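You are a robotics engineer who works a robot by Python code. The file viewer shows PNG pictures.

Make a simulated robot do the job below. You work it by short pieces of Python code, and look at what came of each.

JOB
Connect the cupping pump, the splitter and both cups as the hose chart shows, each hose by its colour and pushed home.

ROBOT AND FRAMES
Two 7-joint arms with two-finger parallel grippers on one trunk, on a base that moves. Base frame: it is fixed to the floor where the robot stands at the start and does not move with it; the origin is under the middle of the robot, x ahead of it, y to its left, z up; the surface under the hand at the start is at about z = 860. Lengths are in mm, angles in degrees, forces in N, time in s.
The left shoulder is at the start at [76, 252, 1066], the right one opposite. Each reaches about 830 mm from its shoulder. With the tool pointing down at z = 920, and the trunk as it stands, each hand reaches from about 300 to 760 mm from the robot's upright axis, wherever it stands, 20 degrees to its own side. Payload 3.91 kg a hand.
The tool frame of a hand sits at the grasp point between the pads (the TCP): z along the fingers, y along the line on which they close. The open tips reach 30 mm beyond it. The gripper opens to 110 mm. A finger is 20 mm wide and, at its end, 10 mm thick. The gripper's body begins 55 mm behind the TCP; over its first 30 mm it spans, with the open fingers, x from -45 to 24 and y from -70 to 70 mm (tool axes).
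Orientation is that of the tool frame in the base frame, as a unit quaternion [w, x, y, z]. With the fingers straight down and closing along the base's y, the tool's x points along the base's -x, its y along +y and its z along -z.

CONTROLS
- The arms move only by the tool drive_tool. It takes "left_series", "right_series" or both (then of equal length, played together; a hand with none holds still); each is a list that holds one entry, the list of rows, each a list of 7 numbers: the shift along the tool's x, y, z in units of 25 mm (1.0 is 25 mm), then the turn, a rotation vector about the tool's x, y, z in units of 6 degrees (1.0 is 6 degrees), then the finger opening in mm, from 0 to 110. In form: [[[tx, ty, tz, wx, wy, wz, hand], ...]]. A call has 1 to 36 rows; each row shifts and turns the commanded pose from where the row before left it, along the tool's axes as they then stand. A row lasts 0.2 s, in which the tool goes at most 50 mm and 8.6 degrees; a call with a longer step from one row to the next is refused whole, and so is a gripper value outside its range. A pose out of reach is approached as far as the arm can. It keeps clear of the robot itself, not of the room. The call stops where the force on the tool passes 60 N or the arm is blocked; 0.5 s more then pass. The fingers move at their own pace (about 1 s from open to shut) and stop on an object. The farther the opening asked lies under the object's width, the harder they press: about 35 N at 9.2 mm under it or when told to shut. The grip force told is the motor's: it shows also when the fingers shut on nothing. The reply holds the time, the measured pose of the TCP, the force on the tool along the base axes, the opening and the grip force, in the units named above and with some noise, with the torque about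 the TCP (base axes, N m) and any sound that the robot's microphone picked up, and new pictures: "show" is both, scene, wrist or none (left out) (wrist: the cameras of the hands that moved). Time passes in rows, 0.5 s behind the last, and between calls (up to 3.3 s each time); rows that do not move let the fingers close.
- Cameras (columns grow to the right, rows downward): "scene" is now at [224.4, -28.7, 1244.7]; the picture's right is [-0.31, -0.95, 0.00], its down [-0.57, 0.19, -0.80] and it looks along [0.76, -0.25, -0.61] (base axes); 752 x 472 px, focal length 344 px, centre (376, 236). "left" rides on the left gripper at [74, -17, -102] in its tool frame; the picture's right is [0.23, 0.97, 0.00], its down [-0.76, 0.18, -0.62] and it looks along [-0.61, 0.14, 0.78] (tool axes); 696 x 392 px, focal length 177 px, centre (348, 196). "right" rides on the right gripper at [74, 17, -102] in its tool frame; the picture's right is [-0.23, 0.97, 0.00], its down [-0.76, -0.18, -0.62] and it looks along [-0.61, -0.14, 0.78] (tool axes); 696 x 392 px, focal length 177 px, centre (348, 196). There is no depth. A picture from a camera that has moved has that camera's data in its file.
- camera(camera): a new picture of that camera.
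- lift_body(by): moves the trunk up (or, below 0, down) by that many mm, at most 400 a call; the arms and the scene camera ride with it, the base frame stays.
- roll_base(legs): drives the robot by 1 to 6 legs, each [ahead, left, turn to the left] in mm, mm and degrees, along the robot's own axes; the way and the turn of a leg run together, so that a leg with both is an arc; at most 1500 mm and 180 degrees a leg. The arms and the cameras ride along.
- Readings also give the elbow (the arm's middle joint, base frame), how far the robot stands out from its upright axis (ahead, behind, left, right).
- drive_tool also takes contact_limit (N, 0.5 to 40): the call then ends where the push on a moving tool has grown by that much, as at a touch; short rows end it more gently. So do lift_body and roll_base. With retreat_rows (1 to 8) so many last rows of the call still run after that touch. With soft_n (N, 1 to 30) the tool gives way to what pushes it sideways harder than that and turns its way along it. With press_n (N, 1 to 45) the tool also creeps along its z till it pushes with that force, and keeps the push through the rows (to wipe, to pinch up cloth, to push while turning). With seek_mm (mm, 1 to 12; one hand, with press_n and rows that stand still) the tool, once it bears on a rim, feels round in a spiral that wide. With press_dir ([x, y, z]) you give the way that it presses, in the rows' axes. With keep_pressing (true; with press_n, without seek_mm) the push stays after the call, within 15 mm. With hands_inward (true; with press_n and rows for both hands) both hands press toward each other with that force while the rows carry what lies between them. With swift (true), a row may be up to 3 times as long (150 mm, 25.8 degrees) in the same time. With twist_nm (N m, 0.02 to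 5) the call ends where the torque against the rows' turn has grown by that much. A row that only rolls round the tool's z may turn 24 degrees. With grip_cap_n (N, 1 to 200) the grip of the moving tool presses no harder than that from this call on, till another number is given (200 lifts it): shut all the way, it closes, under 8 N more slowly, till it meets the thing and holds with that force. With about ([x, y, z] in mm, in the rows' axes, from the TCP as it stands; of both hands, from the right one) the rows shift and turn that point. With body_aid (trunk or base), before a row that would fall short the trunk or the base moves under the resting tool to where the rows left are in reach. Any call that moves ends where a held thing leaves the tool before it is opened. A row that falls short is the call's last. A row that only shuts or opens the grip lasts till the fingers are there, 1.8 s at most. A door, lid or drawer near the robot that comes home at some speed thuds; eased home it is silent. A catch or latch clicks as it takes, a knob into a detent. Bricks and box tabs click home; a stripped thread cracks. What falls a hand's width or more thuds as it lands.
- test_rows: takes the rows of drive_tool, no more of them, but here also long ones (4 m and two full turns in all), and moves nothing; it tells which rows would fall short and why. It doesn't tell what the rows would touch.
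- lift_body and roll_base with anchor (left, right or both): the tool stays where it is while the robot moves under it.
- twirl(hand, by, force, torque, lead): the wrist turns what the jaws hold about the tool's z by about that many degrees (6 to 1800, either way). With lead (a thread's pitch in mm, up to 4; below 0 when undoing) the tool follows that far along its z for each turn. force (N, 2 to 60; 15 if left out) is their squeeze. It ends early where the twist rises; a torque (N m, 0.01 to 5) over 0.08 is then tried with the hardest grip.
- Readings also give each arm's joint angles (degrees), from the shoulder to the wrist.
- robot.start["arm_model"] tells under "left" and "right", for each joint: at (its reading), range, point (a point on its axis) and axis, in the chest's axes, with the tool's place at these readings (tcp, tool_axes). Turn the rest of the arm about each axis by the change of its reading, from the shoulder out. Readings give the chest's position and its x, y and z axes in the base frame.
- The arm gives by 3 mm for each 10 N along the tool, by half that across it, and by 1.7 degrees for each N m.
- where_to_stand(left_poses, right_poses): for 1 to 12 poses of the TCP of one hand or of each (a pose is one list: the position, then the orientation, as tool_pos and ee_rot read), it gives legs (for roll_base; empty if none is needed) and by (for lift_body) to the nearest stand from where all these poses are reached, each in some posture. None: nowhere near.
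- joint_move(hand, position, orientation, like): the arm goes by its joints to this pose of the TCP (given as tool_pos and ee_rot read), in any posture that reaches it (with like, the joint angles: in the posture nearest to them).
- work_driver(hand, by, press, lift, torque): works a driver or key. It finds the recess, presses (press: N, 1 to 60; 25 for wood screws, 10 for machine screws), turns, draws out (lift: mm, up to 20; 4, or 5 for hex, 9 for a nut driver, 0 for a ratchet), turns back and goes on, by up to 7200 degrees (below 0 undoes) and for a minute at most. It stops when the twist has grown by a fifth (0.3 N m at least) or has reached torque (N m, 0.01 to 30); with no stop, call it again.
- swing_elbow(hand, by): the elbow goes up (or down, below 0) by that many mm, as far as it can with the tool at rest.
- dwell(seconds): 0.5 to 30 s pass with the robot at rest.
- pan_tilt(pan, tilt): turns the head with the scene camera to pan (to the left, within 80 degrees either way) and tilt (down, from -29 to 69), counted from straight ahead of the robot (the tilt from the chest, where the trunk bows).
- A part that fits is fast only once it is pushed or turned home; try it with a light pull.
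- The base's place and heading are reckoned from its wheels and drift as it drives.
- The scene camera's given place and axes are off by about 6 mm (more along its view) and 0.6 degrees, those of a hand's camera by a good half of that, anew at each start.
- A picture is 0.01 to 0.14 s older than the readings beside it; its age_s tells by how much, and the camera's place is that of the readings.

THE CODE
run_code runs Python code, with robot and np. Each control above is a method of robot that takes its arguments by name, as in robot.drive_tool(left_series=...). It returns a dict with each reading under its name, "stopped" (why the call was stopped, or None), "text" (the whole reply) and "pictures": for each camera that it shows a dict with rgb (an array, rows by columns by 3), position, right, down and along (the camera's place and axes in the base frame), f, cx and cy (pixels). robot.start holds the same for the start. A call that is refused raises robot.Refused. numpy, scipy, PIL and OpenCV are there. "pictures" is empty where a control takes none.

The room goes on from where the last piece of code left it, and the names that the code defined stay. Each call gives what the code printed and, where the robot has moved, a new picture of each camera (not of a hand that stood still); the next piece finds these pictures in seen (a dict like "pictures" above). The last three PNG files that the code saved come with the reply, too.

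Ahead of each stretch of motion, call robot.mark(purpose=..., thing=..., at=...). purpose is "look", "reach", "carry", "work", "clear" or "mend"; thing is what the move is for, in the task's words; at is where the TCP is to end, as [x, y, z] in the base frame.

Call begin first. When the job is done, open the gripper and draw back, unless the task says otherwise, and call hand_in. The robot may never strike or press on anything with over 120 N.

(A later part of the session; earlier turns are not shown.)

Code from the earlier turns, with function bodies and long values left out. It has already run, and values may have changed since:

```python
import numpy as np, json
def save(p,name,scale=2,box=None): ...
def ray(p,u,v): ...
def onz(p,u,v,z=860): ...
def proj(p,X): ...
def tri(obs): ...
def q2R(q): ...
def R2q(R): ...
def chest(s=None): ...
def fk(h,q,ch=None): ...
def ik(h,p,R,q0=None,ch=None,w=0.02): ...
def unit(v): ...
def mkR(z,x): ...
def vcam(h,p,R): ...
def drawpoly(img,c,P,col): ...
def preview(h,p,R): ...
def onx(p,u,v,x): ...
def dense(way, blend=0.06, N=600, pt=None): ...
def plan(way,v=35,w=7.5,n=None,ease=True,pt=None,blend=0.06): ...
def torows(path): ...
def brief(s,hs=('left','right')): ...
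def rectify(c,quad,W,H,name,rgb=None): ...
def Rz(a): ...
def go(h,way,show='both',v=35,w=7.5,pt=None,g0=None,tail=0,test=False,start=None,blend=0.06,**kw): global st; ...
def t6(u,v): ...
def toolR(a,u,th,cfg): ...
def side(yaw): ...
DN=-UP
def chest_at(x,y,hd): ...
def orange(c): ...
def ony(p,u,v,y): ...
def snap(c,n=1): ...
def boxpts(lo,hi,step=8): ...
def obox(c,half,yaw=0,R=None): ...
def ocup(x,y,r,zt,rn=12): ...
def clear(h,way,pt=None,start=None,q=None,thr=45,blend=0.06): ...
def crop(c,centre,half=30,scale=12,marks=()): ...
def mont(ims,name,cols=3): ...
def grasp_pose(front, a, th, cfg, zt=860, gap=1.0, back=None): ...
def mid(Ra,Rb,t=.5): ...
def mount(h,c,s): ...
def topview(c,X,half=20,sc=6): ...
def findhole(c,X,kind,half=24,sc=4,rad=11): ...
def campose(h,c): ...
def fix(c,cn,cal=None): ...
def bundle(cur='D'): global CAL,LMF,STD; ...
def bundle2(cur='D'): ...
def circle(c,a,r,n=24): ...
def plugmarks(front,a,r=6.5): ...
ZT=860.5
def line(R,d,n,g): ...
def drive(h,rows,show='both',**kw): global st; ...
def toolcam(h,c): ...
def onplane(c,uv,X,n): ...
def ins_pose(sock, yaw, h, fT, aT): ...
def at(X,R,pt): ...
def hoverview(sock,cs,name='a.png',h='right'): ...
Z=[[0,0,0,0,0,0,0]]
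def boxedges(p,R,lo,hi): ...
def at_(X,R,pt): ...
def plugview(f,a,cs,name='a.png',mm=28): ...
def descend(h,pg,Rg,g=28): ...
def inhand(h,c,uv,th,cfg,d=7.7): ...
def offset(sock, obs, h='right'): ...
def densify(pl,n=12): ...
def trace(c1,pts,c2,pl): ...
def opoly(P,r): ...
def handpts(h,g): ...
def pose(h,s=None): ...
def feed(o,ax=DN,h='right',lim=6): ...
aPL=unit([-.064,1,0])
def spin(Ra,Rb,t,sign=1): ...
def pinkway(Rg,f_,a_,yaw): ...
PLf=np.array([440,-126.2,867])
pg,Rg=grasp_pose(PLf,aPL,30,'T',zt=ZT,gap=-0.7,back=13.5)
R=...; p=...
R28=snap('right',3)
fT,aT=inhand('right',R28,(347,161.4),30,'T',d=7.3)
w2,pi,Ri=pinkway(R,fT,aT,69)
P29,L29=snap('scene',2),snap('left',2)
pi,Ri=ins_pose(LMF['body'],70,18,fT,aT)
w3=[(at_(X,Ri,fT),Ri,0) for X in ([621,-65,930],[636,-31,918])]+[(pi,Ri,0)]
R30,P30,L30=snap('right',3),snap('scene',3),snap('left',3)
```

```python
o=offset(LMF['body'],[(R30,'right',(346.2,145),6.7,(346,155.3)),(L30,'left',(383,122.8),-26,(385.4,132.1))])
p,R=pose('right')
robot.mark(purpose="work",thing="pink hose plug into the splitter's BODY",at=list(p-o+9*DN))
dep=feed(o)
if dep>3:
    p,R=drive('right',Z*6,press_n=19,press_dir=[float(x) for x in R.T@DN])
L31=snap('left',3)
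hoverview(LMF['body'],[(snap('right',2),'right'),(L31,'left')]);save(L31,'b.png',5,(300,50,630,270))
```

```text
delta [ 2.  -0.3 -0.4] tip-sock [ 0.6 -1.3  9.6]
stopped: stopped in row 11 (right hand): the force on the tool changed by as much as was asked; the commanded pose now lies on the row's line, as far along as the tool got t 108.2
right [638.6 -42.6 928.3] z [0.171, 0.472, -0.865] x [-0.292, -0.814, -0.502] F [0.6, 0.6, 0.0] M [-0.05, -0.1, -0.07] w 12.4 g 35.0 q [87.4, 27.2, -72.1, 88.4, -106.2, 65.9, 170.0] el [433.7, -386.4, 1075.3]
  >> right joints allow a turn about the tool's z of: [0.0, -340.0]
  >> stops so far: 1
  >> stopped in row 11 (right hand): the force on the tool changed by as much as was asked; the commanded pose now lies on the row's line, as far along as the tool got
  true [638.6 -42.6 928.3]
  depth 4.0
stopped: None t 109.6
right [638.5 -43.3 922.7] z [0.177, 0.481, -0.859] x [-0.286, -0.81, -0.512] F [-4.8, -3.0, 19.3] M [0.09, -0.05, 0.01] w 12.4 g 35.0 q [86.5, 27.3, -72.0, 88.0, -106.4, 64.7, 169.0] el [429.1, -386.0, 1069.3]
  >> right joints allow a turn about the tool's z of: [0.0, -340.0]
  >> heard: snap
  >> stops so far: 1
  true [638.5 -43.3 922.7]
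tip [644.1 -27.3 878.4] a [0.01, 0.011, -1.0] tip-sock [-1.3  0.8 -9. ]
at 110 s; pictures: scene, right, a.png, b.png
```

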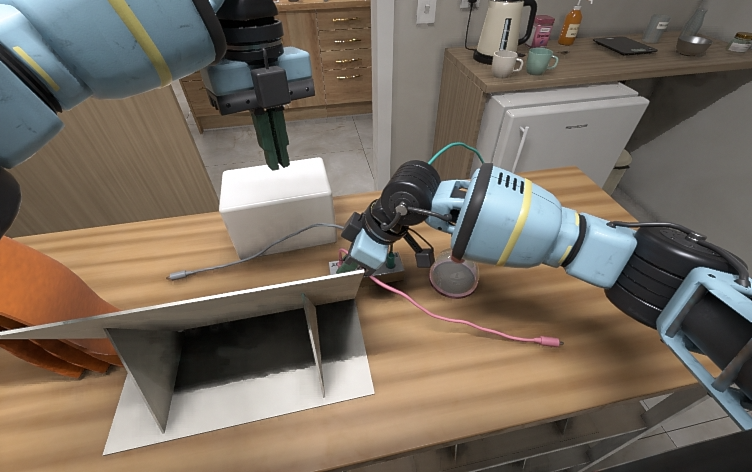

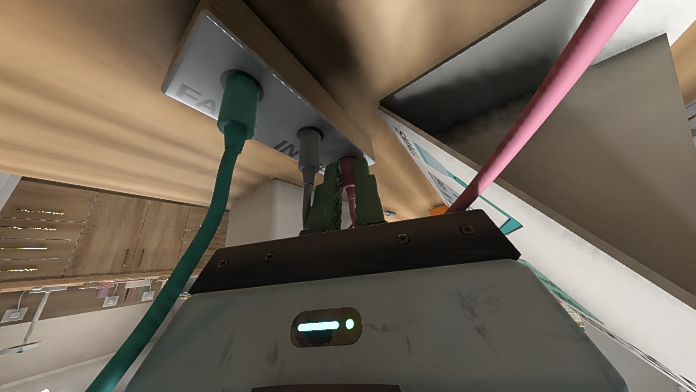

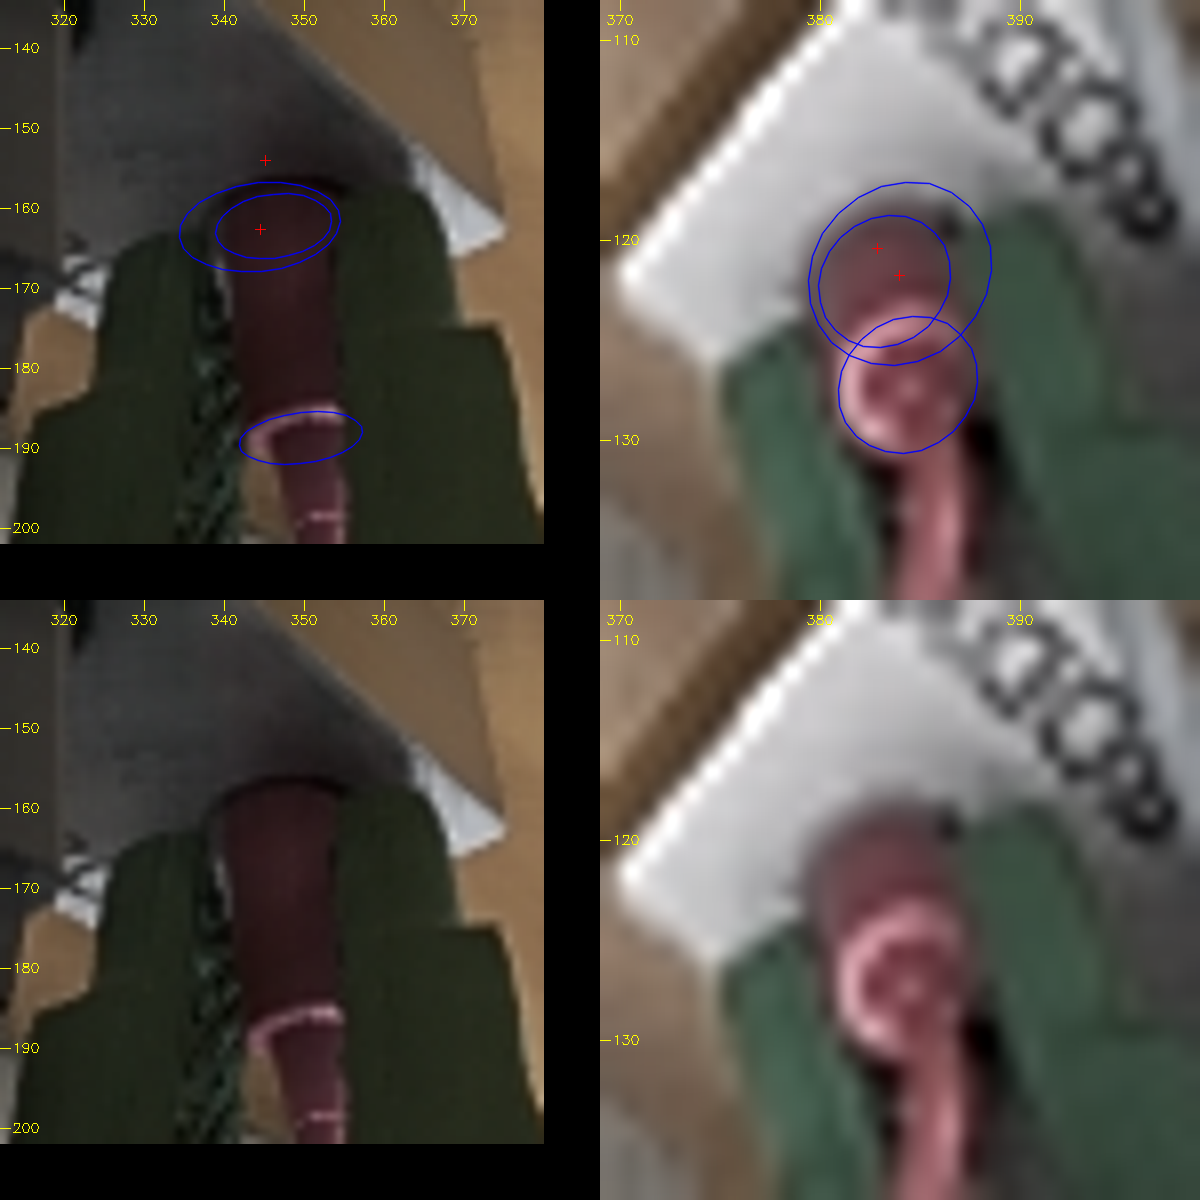

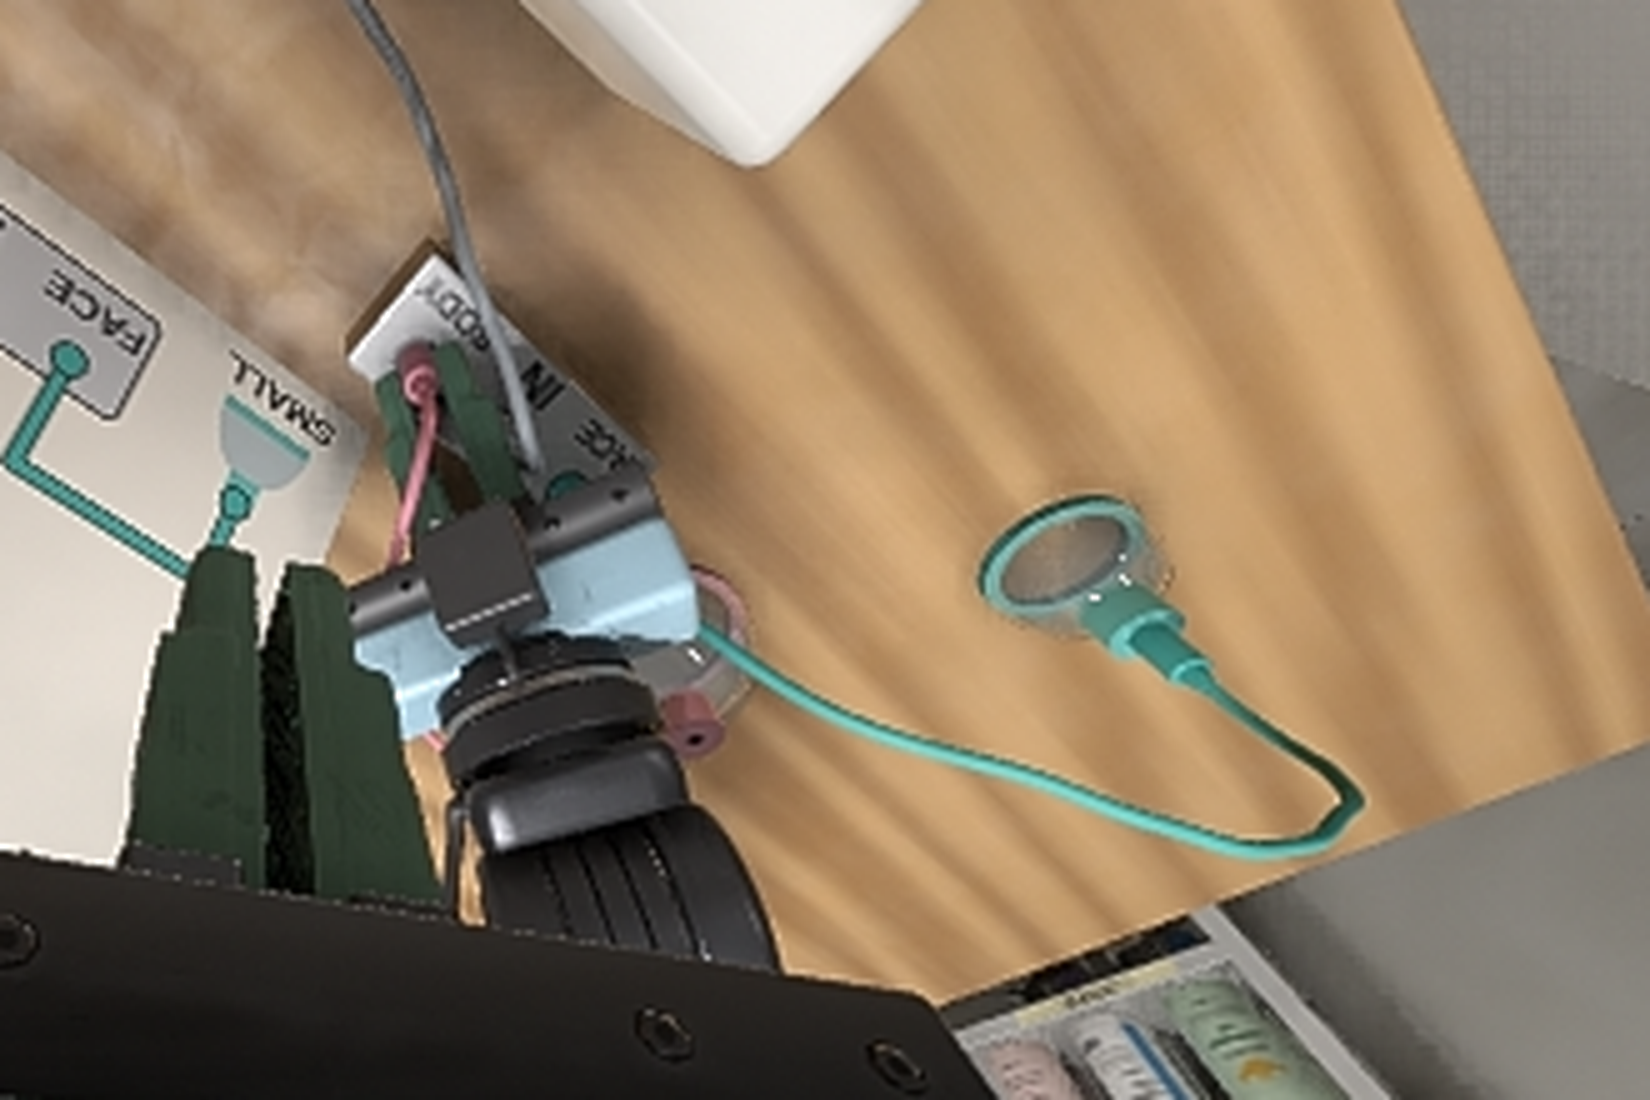

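```python
p,R=drive('right',line(R,[0,0,11.2],4,0)+Z*3,show='none')
P32=snap('scene',3);cs=fix(P32,'scene');mont([crop(cs,(550,342),25,14)],'a.png')
a_,b_=onz(cs,542,340.3,867),onz(cs,559,342.5,867);print(a_,b_,np.round(unit(b_-a_),3).tolist())
```

```text
stopped: None t 111.1
right [638.6 -42.5 922.7] z [0.165, 0.47, -0.867] x [-0.294, -0.816, -0.498] F [-4.7, -0.5, 0.3] M [-0.05, 0.1, 0.03] w 12.4 g 35.6 q [86.9, 26.9, -72.0, 87.6, -106.1, 65.9, 169.3] el [431.1, -386.2, 1070.1]
  >> right joints allow a turn about the tool's z of: [0.0, -340.0]
  >> stops so far: 1
  true [638.6 -42.5 922.7]
[ 475.4 -333.3  867. ] [ 468.  -358.1  867. ] [-0.288, -0.958, 0.0]
at 111 s; pictures: scene, a.png
```

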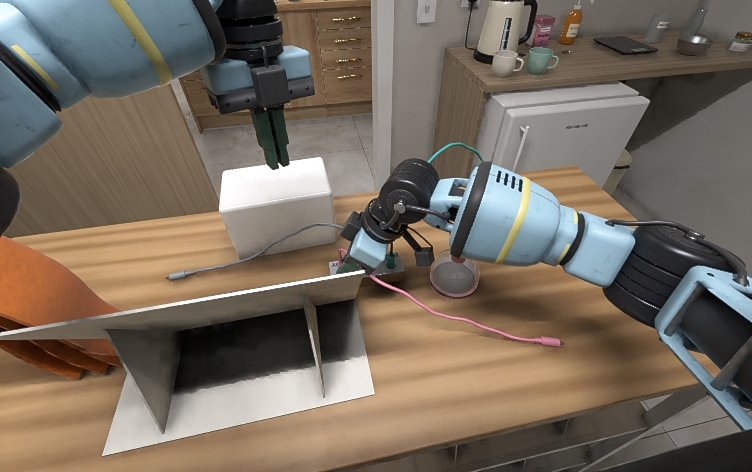

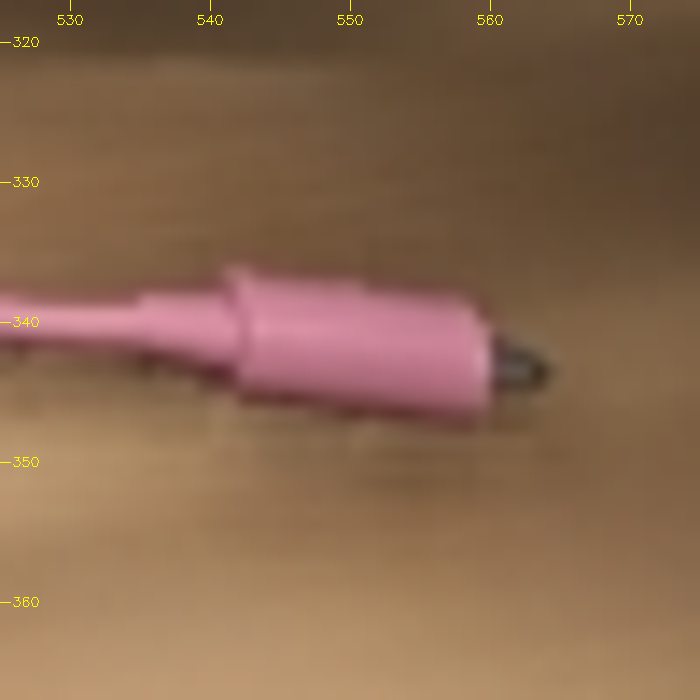

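```python
p,R=drive('right',line(R,[-1,0,1.6],1,0)+Z*3,show='none')
PRf=onz(cs,559,342.6,867);aPR=unit([-.27,-.963,0])
for th in (50,56):
    pg,Rg=grasp_pose(PRf,aPR,th,'T',zt=ZT,gap=-.7)
    way=[(p-R[:,2]*45+[-2,0,0],R,20),(p-R[:,2]*105+[-12,3,0],R,22),(np.array([550,-180,1045]),mid(R,Rg,.25),30),(np.array([492,-295,990]),mid(R,Rg,.8),30),(pg+[0,0,35],Rg,30)]
    q=clear('right',way+[(pg,Rg,30)],thr=35)
    f_,a_=Rg.T@(PRf-pg),Rg.T@aPR
    pi,Ri=ins_pose(LMF['large'],75,0,f_,a_)
    w2=[(pg+[0,0,50],Rg,13),(at_([550,-300,970],mid(Rg,Ri,.6),f_),mid(Rg,Ri,.6),13),(pi+[-10,-10,40],Ri,13),(pi,Ri,13)]
    clear('right',w2,start=(pg,Rg),q=q,pt=f_)
    rows=torows(plan([(p,R,26)]+way+[(pg,Rg,0)]+w2,v=40,w=12,ease=False,blend=0));print(len(rows),robot.test_rows(right_series=[rows])['text'])
```

```text
stopped: None t 112.0
right [638.4 -42.7 923.9] z [0.169, 0.466, -0.868] x [-0.293, -0.817, -0.496] F [-2.0, -0.9, -5.0] M [-0.14, 0.01, -0.03] w 12.4 g 35.4 q [87.0, 26.9, -72.1, 88.0, -106.6, 65.9, 169.8] el [433.2, -384.4, 1070.3]
  >> right joints allow a turn about the tool's z of: [0.0, -340.0]
  >> stops so far: 1
  true [638.4 -42.7 923.9]
clear: finger/grey -1@3, body/teal -1@2, finger/table -1@32, body/grey 3@0, finger/split 5@0, finger/greyplug 12@0, flange/teal 15@0, body/chart 21@0, wrist/teal 27@0, finger/teal 28@2, finger/chart 29@0, flange/grey 33@0 | n 32 q [  94.3   47.9  -96.6  109.9 -110.9  115.   172. ] e 14.1 el [ 386.1 -490.3 1115.6]
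clear: finger/table -1@0, finger/large 3@21, body/table 41@0 | n 21 q [ 79.9  63.  -65.6  97.8 -66.4  51.8 127.2] e 0.0 el [ 313.  -552.9 1109.3]
22 right hand would fall short: row 6, 7, 8, 9, 10, 11, 12, 13, 14 (row 6: joint 6, 7 at its end (1 is at the shoulder); short by 22.0 mm and 5.0 degrees; another posture of the arm reaches the last pose; with body_aid the robot looks for a place from which the rows are in reach)
clear: finger/grey -1@3, body/teal -1@2, finger/table -1@32, body/grey 3@0, finger/split 5@0, finger/greyplug 12@0, flange/teal 15@0, body/chart 21@0, wrist/teal 27@0, finger/teal 28@2, finger/chart 29@0, flange/grey 33@0 | n 32 q [  88.4   51.1  -87.7  113.7 -113.1  115.   172. ] e 6.3 el [ 368.  -504.8 1101. ]
clear: finger/table -1@0, finger/large 3@21 | n 21 q [ 75.   63.4 -62.1  96.8 -59.7  49.  119.8] e 0.0 el [ 304.4 -555.1 1099.2]
22 right hand would fall short: row 6, 7, 8, 9, 10, 11, 12, 13, 14 (row 6: joint 6, 7 at its end (1 is at the shoulder); short by 12.0 mm and 3.0 degrees; another posture of the arm reaches the last pose; with body_aid the robot looks for a place from which the rows are in reach)
at 112 s; pictures: scene
```

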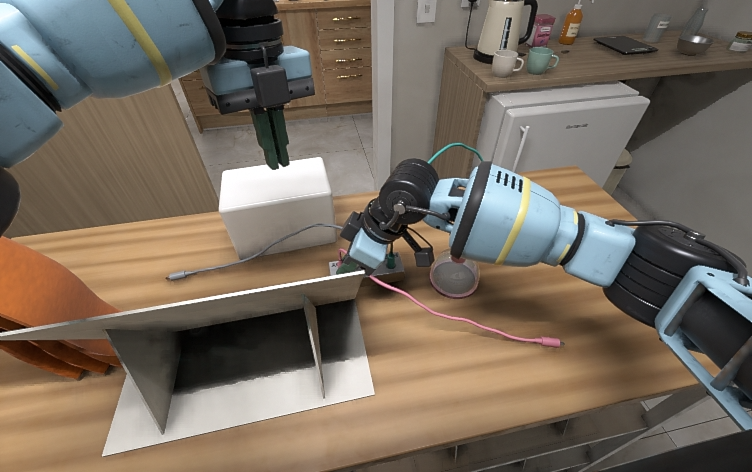

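```python
for th in (56,62):
    pg,Rg=grasp_pose(PRf,aPR,th,'H',zt=ZT,gap=-.7,back=20*np.sin(np.radians(th))+3.5)
    way=[(p-R[:,2]*45+[-2,0,0],R,20),(p-R[:,2]*105+[-12,3,0],R@Rz(-4),22),(np.array([545,-185,1050]),spin(R,Rg,.2,-1),30),(np.array([495,-285,1000]),spin(R,Rg,.65,-1),30),(pg+[2,8,65],spin(R,Rg,.96,-1),30),(pg+[0,0,35],Rg,30)]
    q=clear('right',way+[(pg,Rg,30)],thr=35)
    f_,a_=Rg.T@(PRf-pg),Rg.T@aPR
    pi,Ri=ins_pose(LMF['large'],75,0,f_,a_)
    w2=[(pg+[0,0,50],mid(Rg,Ri,.08),13),(at_([550,-300,970],mid(Rg,Ri,.6),f_),mid(Rg,Ri,.6),13),(pi+[-10,-10,40],Ri,13),(pi,Ri,13)]
    clear('right',w2,start=(pg,Rg),q=q,pt=f_)
    rows=torows(plan([(p,R,26)]+way+[(pg,Rg,0)]+w2,v=40,w=12,ease=False,blend=0));print(len(rows),robot.test_rows(right_series=[rows])['text'])
```

```text
clear: body/teal -1@1, finger/grey -1@0, finger/table -1@44, body/grey 3@0, finger/split 5@0, finger/greyplug 12@0, flange/teal 15@0, body/chart 21@0, wrist/teal 27@0, finger/teal 28@2, finger/chart 29@0, flange/grey 33@0 | n 44 q [  97.2   50.   -98.7  114.4 -108.4  110.3   -3.3] e 0.0 el [ 381.4 -499.6 1128.4]
clear: finger/table -1@0, finger/large 4@20, cam/large 43@0 | n 20 q [ 81.1  64.6 -70.3  96.8 -55.7  46.5 -62.3] e 0.0 el [ 307.6 -557.7 1114.2]
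29 every row is in reach
clear: body/teal -1@1, finger/grey -1@0, finger/table -1@44, body/grey 3@0, finger/split 5@0, finger/greyplug 12@0, flange/teal 15@0, body/chart 21@0, wrist/teal 27@0, finger/teal 28@2, finger/chart 29@0, flange/grey 33@0 | n 44 q [  92.9   54.   -91.9  116.8 -110.1  108.    -5.9] e 0.0 el [ 362.6 -516.7 1120. ]
clear: finger/table -1@0, finger/large 4@20 | n 20 q [ 73.7  64.1 -63.5  95.4 -49.7  45.7 -69.7] e 0.0 el [ 299.4 -557.6 1097.5]
29 every row is in reach
at 112 s; pictures: scene
```

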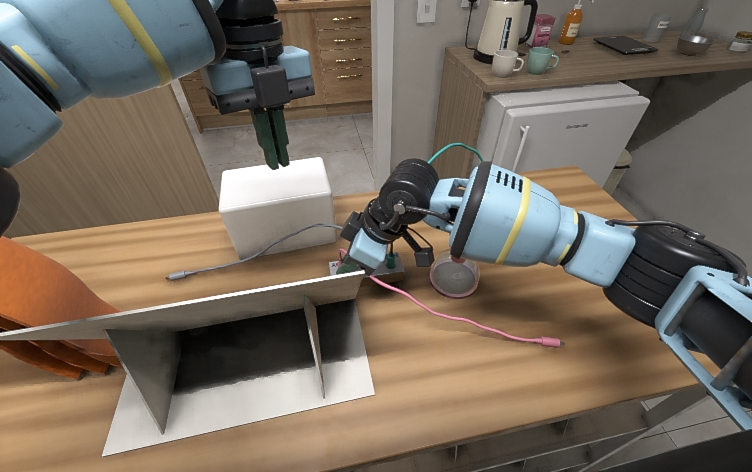

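```python
robot.mark(purpose="clear",thing="pink hose plug in BODY",at=list(way[1][0]))
drive('right',[[0,0,0,0,0,0,20]],show='none')
go('right',way[:2],v=18)
P33,L33=snap('scene',3),snap('left',2);cs=fix(P33,'scene')
save(L33,'b.png',5,(300,50,630,270));mont([crop(cs,(545,342),25,14)],'a.png')
```

```text
stopped: None t 113.5
right [637.9 -42.  924.2] z [0.17, 0.467, -0.868] x [-0.297, -0.815, -0.497] F [-2.1, -0.1, 0.0] M [0.04, 0.0, -0.07] w 20.2 g 0.0 q [87.0, 26.9, -72.1, 88.1, -106.7, 65.9, 170.0] el [433.2, -384.4, 1070.3]
  >> right joints allow a turn about the tool's z of: [0.0, -340.0]
  >> stops so far: 1
  true [637.9 -42.1 924.2]
stopped: None t 115.6
right [ 609.5  -89.9 1016.7] z [0.168, 0.472, -0.865] x [-0.226, -0.836, -0.5] F [0.3, -0.3, -0.1] M [0.0, 0.01, 0.01] w 20.6 g 0.1 q [92.5, 36.4, -66.5, 101.3, -99.4, 74.7, 170.0] el [419.9, -435.1, 1109.8]
  >> right joints allow a turn about the tool's z of: [0.0, -340.0]
  >> stops so far: 1
  err [ 0.8 -1.2  1.7] [0.3 0.  0.1] rows 8
at 116 s; pictures: scene, right, b.png, a.png
```

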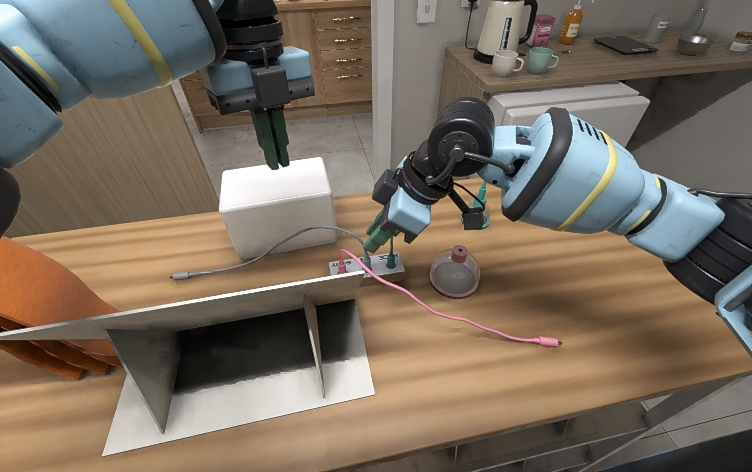

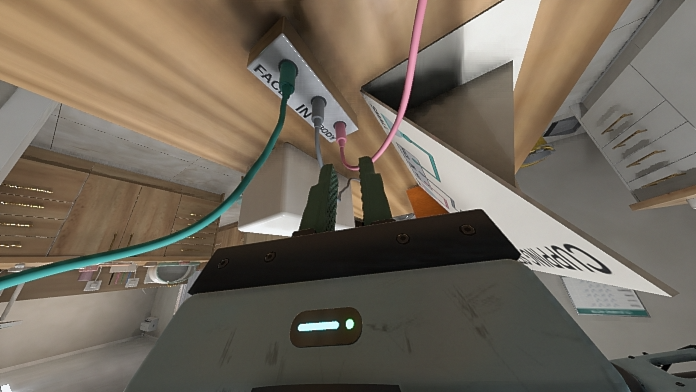

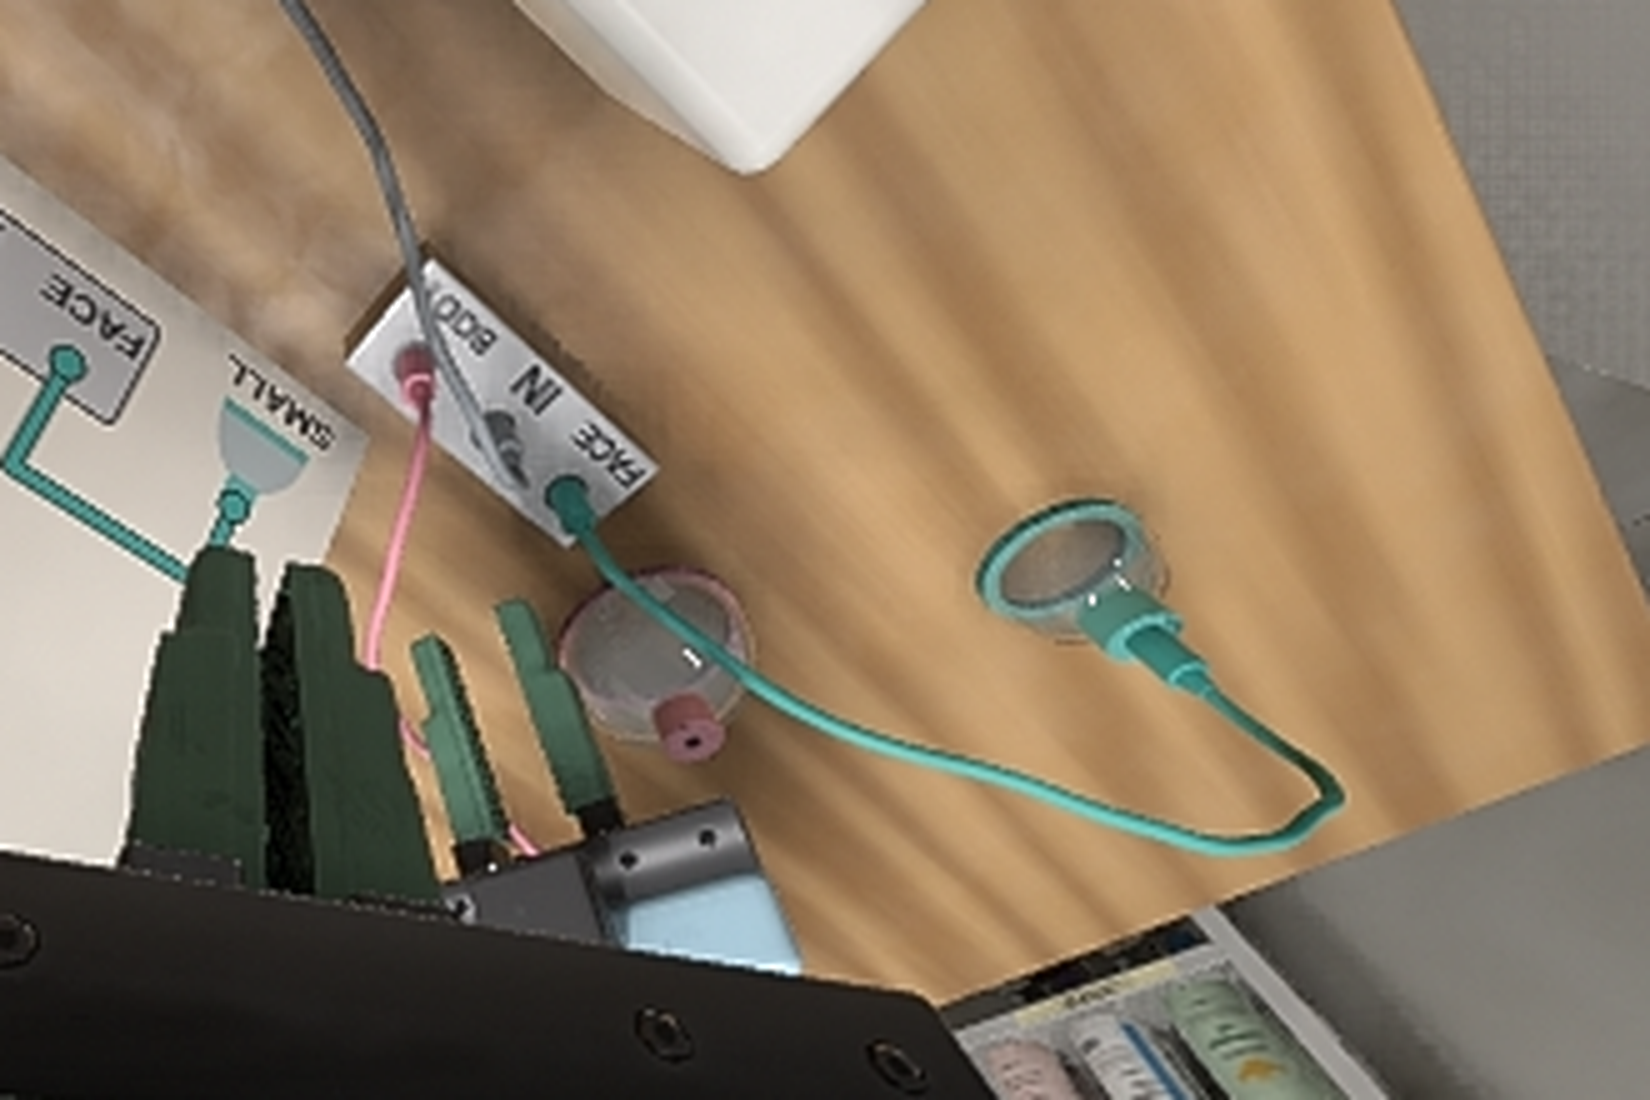

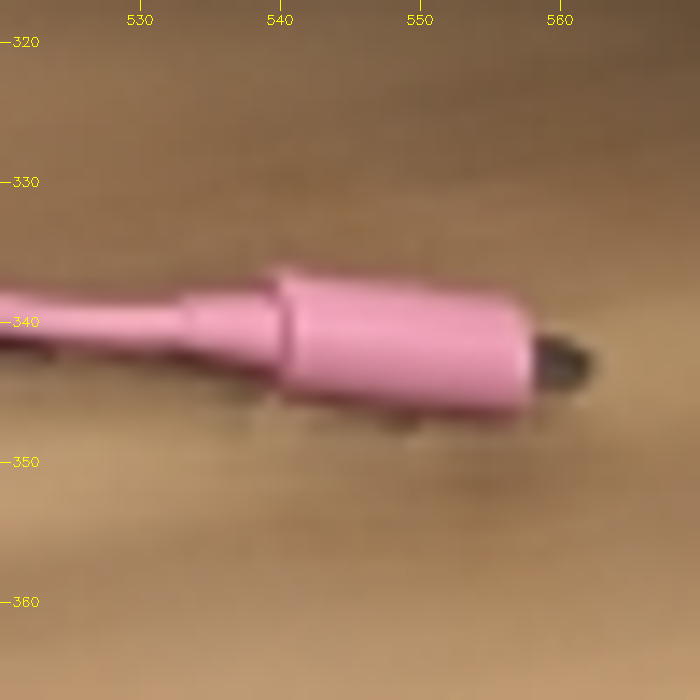

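```python
a_,b_=onz(cs,540,340.4,867),onz(cs,557.2,342.5,867);print(a_,b_,np.round(unit(b_-a_),3).tolist())
PRf=b_;aPR=unit(b_-a_)
p,R=pose('right')
pg,Rg=grasp_pose(PRf,aPR,58,'H',zt=ZT,gap=-.7,back=20.5)
way=[(np.array([552,-180,1040]),spin(R,Rg,.22,-1),30),(np.array([497,-280,1000]),spin(R,Rg,.65,-1),30),(pg+[2,8,65],spin(R,Rg,.96,-1),30),(pg+[0,0,35],Rg,30)]
clear('right',way,thr=40)
robot.mark(purpose="reach",thing="pink hose's other plug",at=list(pg))
go('right',way,v=30,w=8.3,g0=21)
R34,P34=snap('right',2),snap('scene',2)
plugview(PRf,aPR,[(R34,'right'),(P34,'scene')])
```

```text
[ 476.1 -329.9  867. ] [ 468.8 -355.1  867. ] [-0.279, -0.96, 0.0]
clear: finger/grey 30@0, body/teal 32@0, finger/table 34@33, finger/teal 34@0 | n 33 q [  98.2   51.9  -93.2  117.1 -105.2  113.8   -3.6] e 0.0 el [ 375.9 -507.5 1137.2]
stopped: None t 121.8
right [ 477.  -328.   925.2] z [-0.147, -0.513, -0.846] x [0.233, 0.813, -0.534] F [-0.4, -0.5, 0.3] M [0.01, 0.02, -0.01] w 30.1 g 0.1 q [115.2, 49.1, -114.1, 117.2, -98.1, 102.4, -1.0] el [388.2, -493.6, 1194.4]
  >> right joints allow a turn about the tool's z of: [170.0, -170.0]
  >> stops so far: 1
  err [ 0.4  0.3 -0.3] [-0.2  0.   0.2] rows 25
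at 122 s; pictures: scene, right, a.png
```

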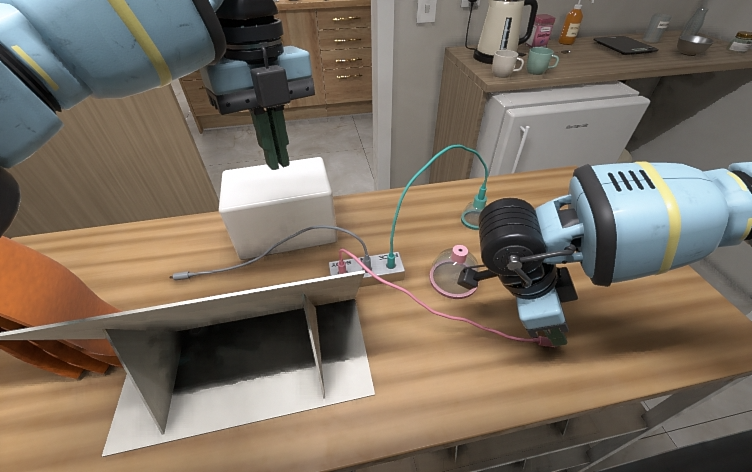

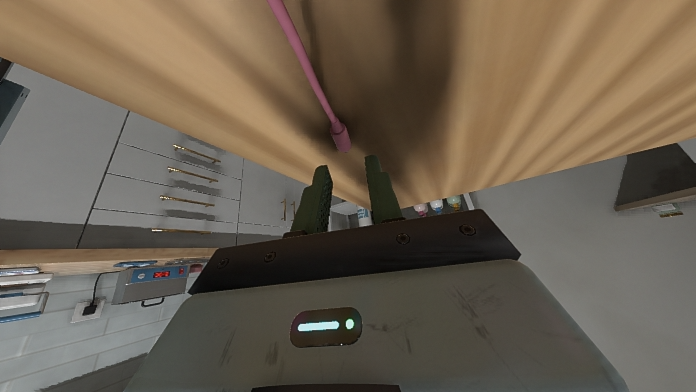

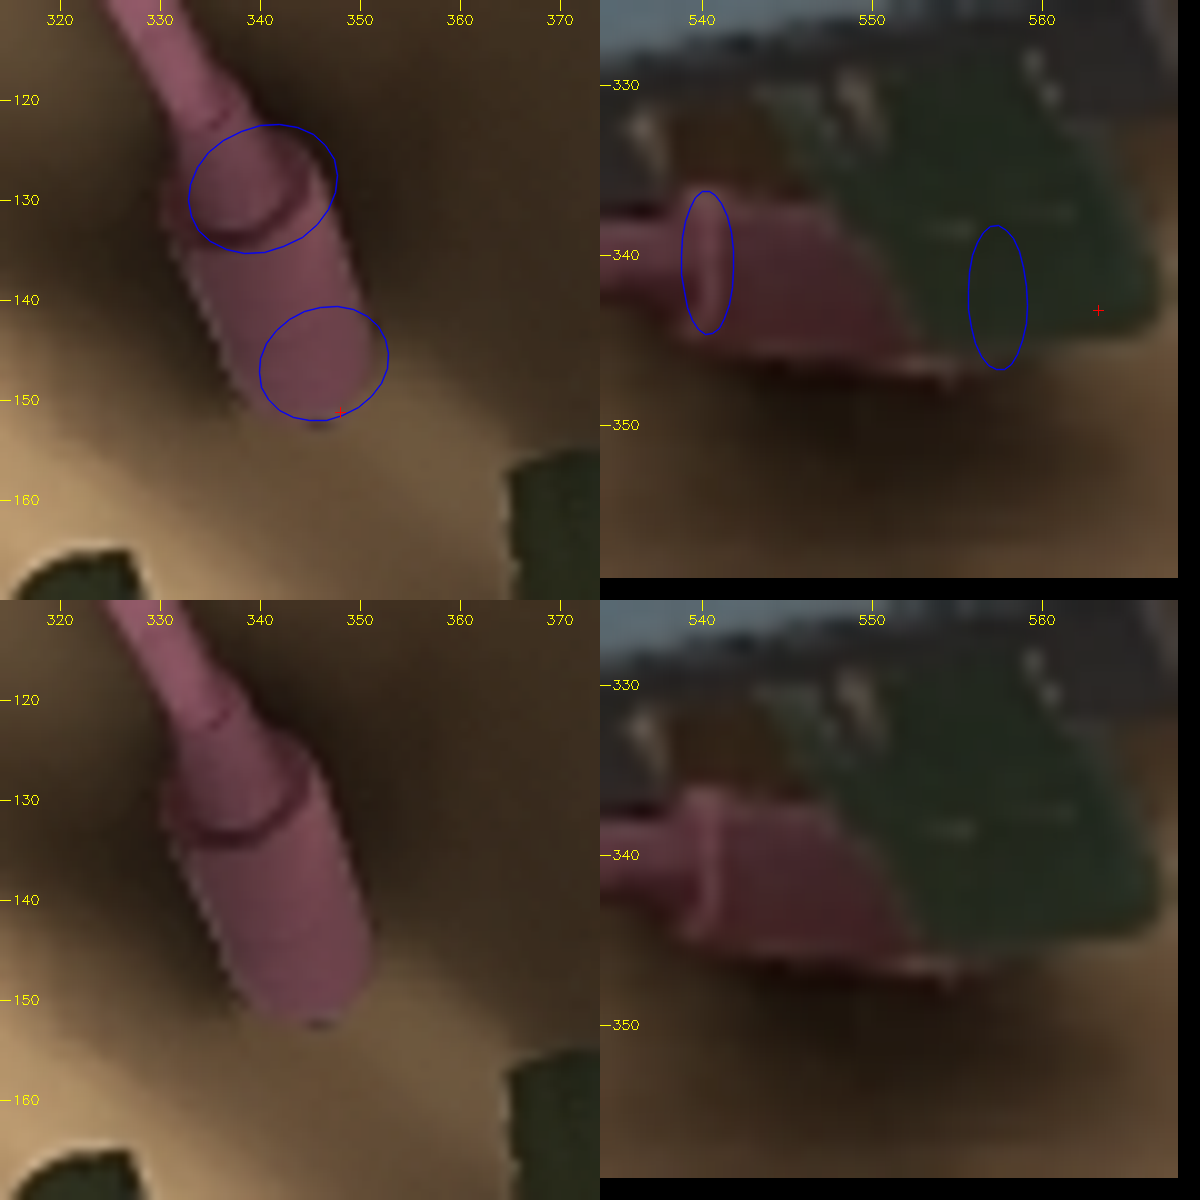

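```python
PRf=PRf+[-1.2,.4,0]
pg,Rg=grasp_pose(PRf,aPR,58,'H',zt=ZT,gap=-.7,back=20.5)
p,R=descend('right',pg,Rg,30)
if abs(p[2]-pg[2])<3:
    p,R=drive('right',Z)
R35=snap('right',3)
plugview(PRf,aPR,[(R35,'right'),(snap('scene',2),'scene')])
```

```text
stopped: stopped in row 13 (right hand): the force on the tool changed by as much as was asked; the commanded pose now lies on the row's line, as far along as the tool got t 124.9
right [ 474.1 -328.2  890.8] z [-0.148, -0.51, -0.847] x [0.239, 0.813, -0.531] F [0.2, 0.8, 0.6] M [0.0, 0.0, 0.01] w 30.1 g 0.1 q [111.1, 48.2, -115.3, 115.4, -101.5, 99.2, -0.1] el [395.9, -492.5, 1176.2]
  >> right joints allow a turn about the tool's z of: [170.0, -170.0]
  >> stops so far: 1
  >> stopped in row 13 (right hand): the force on the tool changed by as much as was asked; the commanded pose now lies on the row's line, as far along as the tool got
  true [ 474.1 -328.2  890.8]
  off [-1.3 -0.3  0.3]
stopped: None t 126.2
right [ 474.2 -328.2  891. ] z [-0.148, -0.511, -0.847] x [0.239, 0.812, -0.532] F [0.7, -0.1, 3.2] M [-0.06, 0.03, -0.02] w 12.2 g 35.2 q [111.1, 48.1, -115.3, 115.3, -101.5, 99.3, 0.0] el [395.9, -492.5, 1176.2]
  >> right joints allow a turn about the tool's z of: [170.0, -170.0]
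  >> stops so far: 1
  true [ 474.2 -328.2  891. ]
at 126 s; pictures: scene, right, a.png
```

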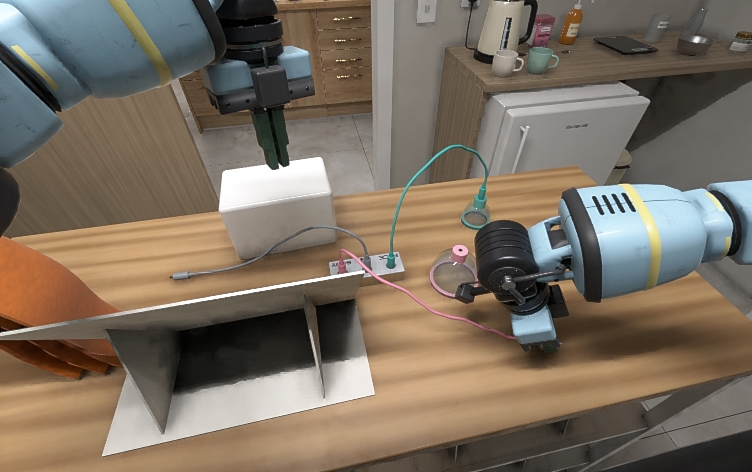

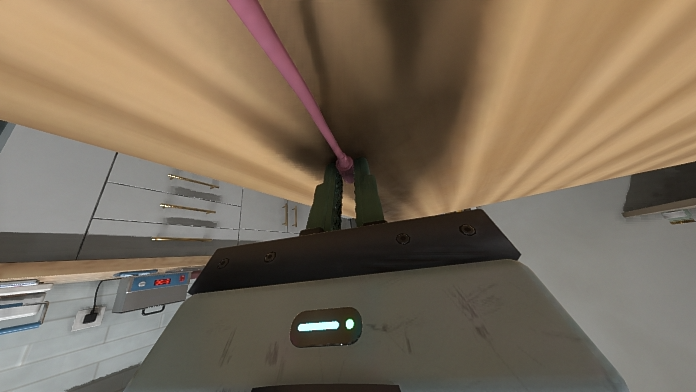

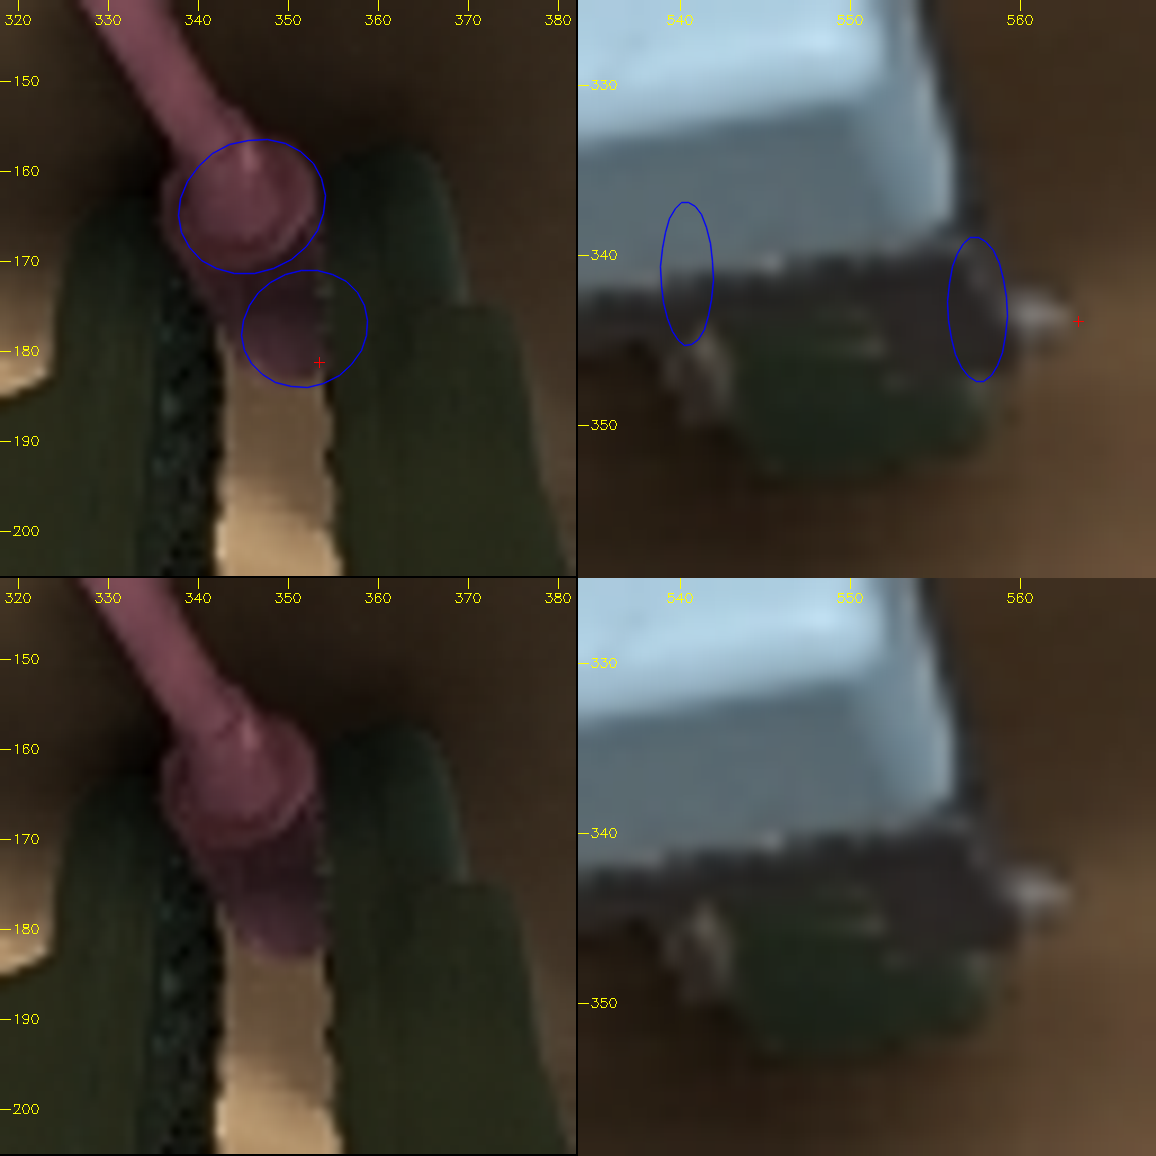

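```python
aT=unit((R.T@aPR)*[1,0,1]);f0=R.T@(PRf-p)
tc=toolcam('right',R35);f1=onplane(tc,(349.9,176.9),f0,aT);r1=onplane(tc,(344.7,163.3),f0-26*aT,aT);print(f0,f1,r1,np.round(aT,3).tolist(),np.round(unit(f1-r1),3).tolist())
fT=f1
pi,Ri=ins_pose(LMF['large'],75,19,fT,aT)
W=[([474,-348,905],0.07),([535,-305,972],.55),([600,-252,990],.93)]
way=[(at_(X,mid(R,Ri,t),fT),mid(R,Ri,t),0) for X,t in W]+[(pi,Ri,0)]
clear('right',[(a,b,13) for a,b,_ in way]+[(pi-[0,0,19],Ri,13)],pt=fT)
robot.mark(purpose="carry",thing="pink hose plug to the large cup",at=list(pi))
go('right',way,pt=fT,v=25,w=7)
R36,P36,L36=snap('right',3),snap('scene',3),snap('left',3)
hoverview(LMF['large'],[(R36,'right'),(P36,'scene'),(L36,'left')])
for c,cn in [(P36,'scene'),(L36,'left')]: print(findhole(fix(c,cn),LMF['large'],'hole')[:3])
```

```text
[-10.4   1.1  34.8] [-10.3  -0.2  34.9] [11.6  0.6 20.9] [-0.847, 0.0, 0.532] [-0.843, -0.028, 0.537]
clear: finger/table -0@0, finger/large 3@20 | n 20 q [ 93.3  65.9 -87.5  96.3 -43.6  41.1 -71.2] e 0.0 el [ 312.8 -560.1 1140.9]
stopped: None t 129.9
right [ 616.7 -257.3  983.4] z [0.218, 0.82, -0.529] x [0.138, 0.511, 0.848] F [1.1, 0.3, -0.6] M [0.0, -0.01, 0.02] w 12.2 g 34.6 q [94.4, 66.4, -86.4, 96.9, -44.4, 42.5, -68.9] el [313.3, -559.8, 1146.4]
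  >> right joints allow a turn about the tool's z of: [280.0, -110.0]
  >> stops so far: 1
  err [ 1.5 -1.  -3.1] [0.2 0.  0.1] rows 16
tip [ 622.7 -233.9  947.2] a [-0.001, 0.003, -1.0] tip-sock [ 1.4 -0.9  6.9]
(array([460.4, 250.2]), array([ 620.6, -233.3,  940.2]), 0.8760927772519781)
(array([438.6, 198.7]), array([ 619.8, -233.1,  940.2]), 0.8325281302583749)
at 130 s; pictures: scene, right, a.png
```

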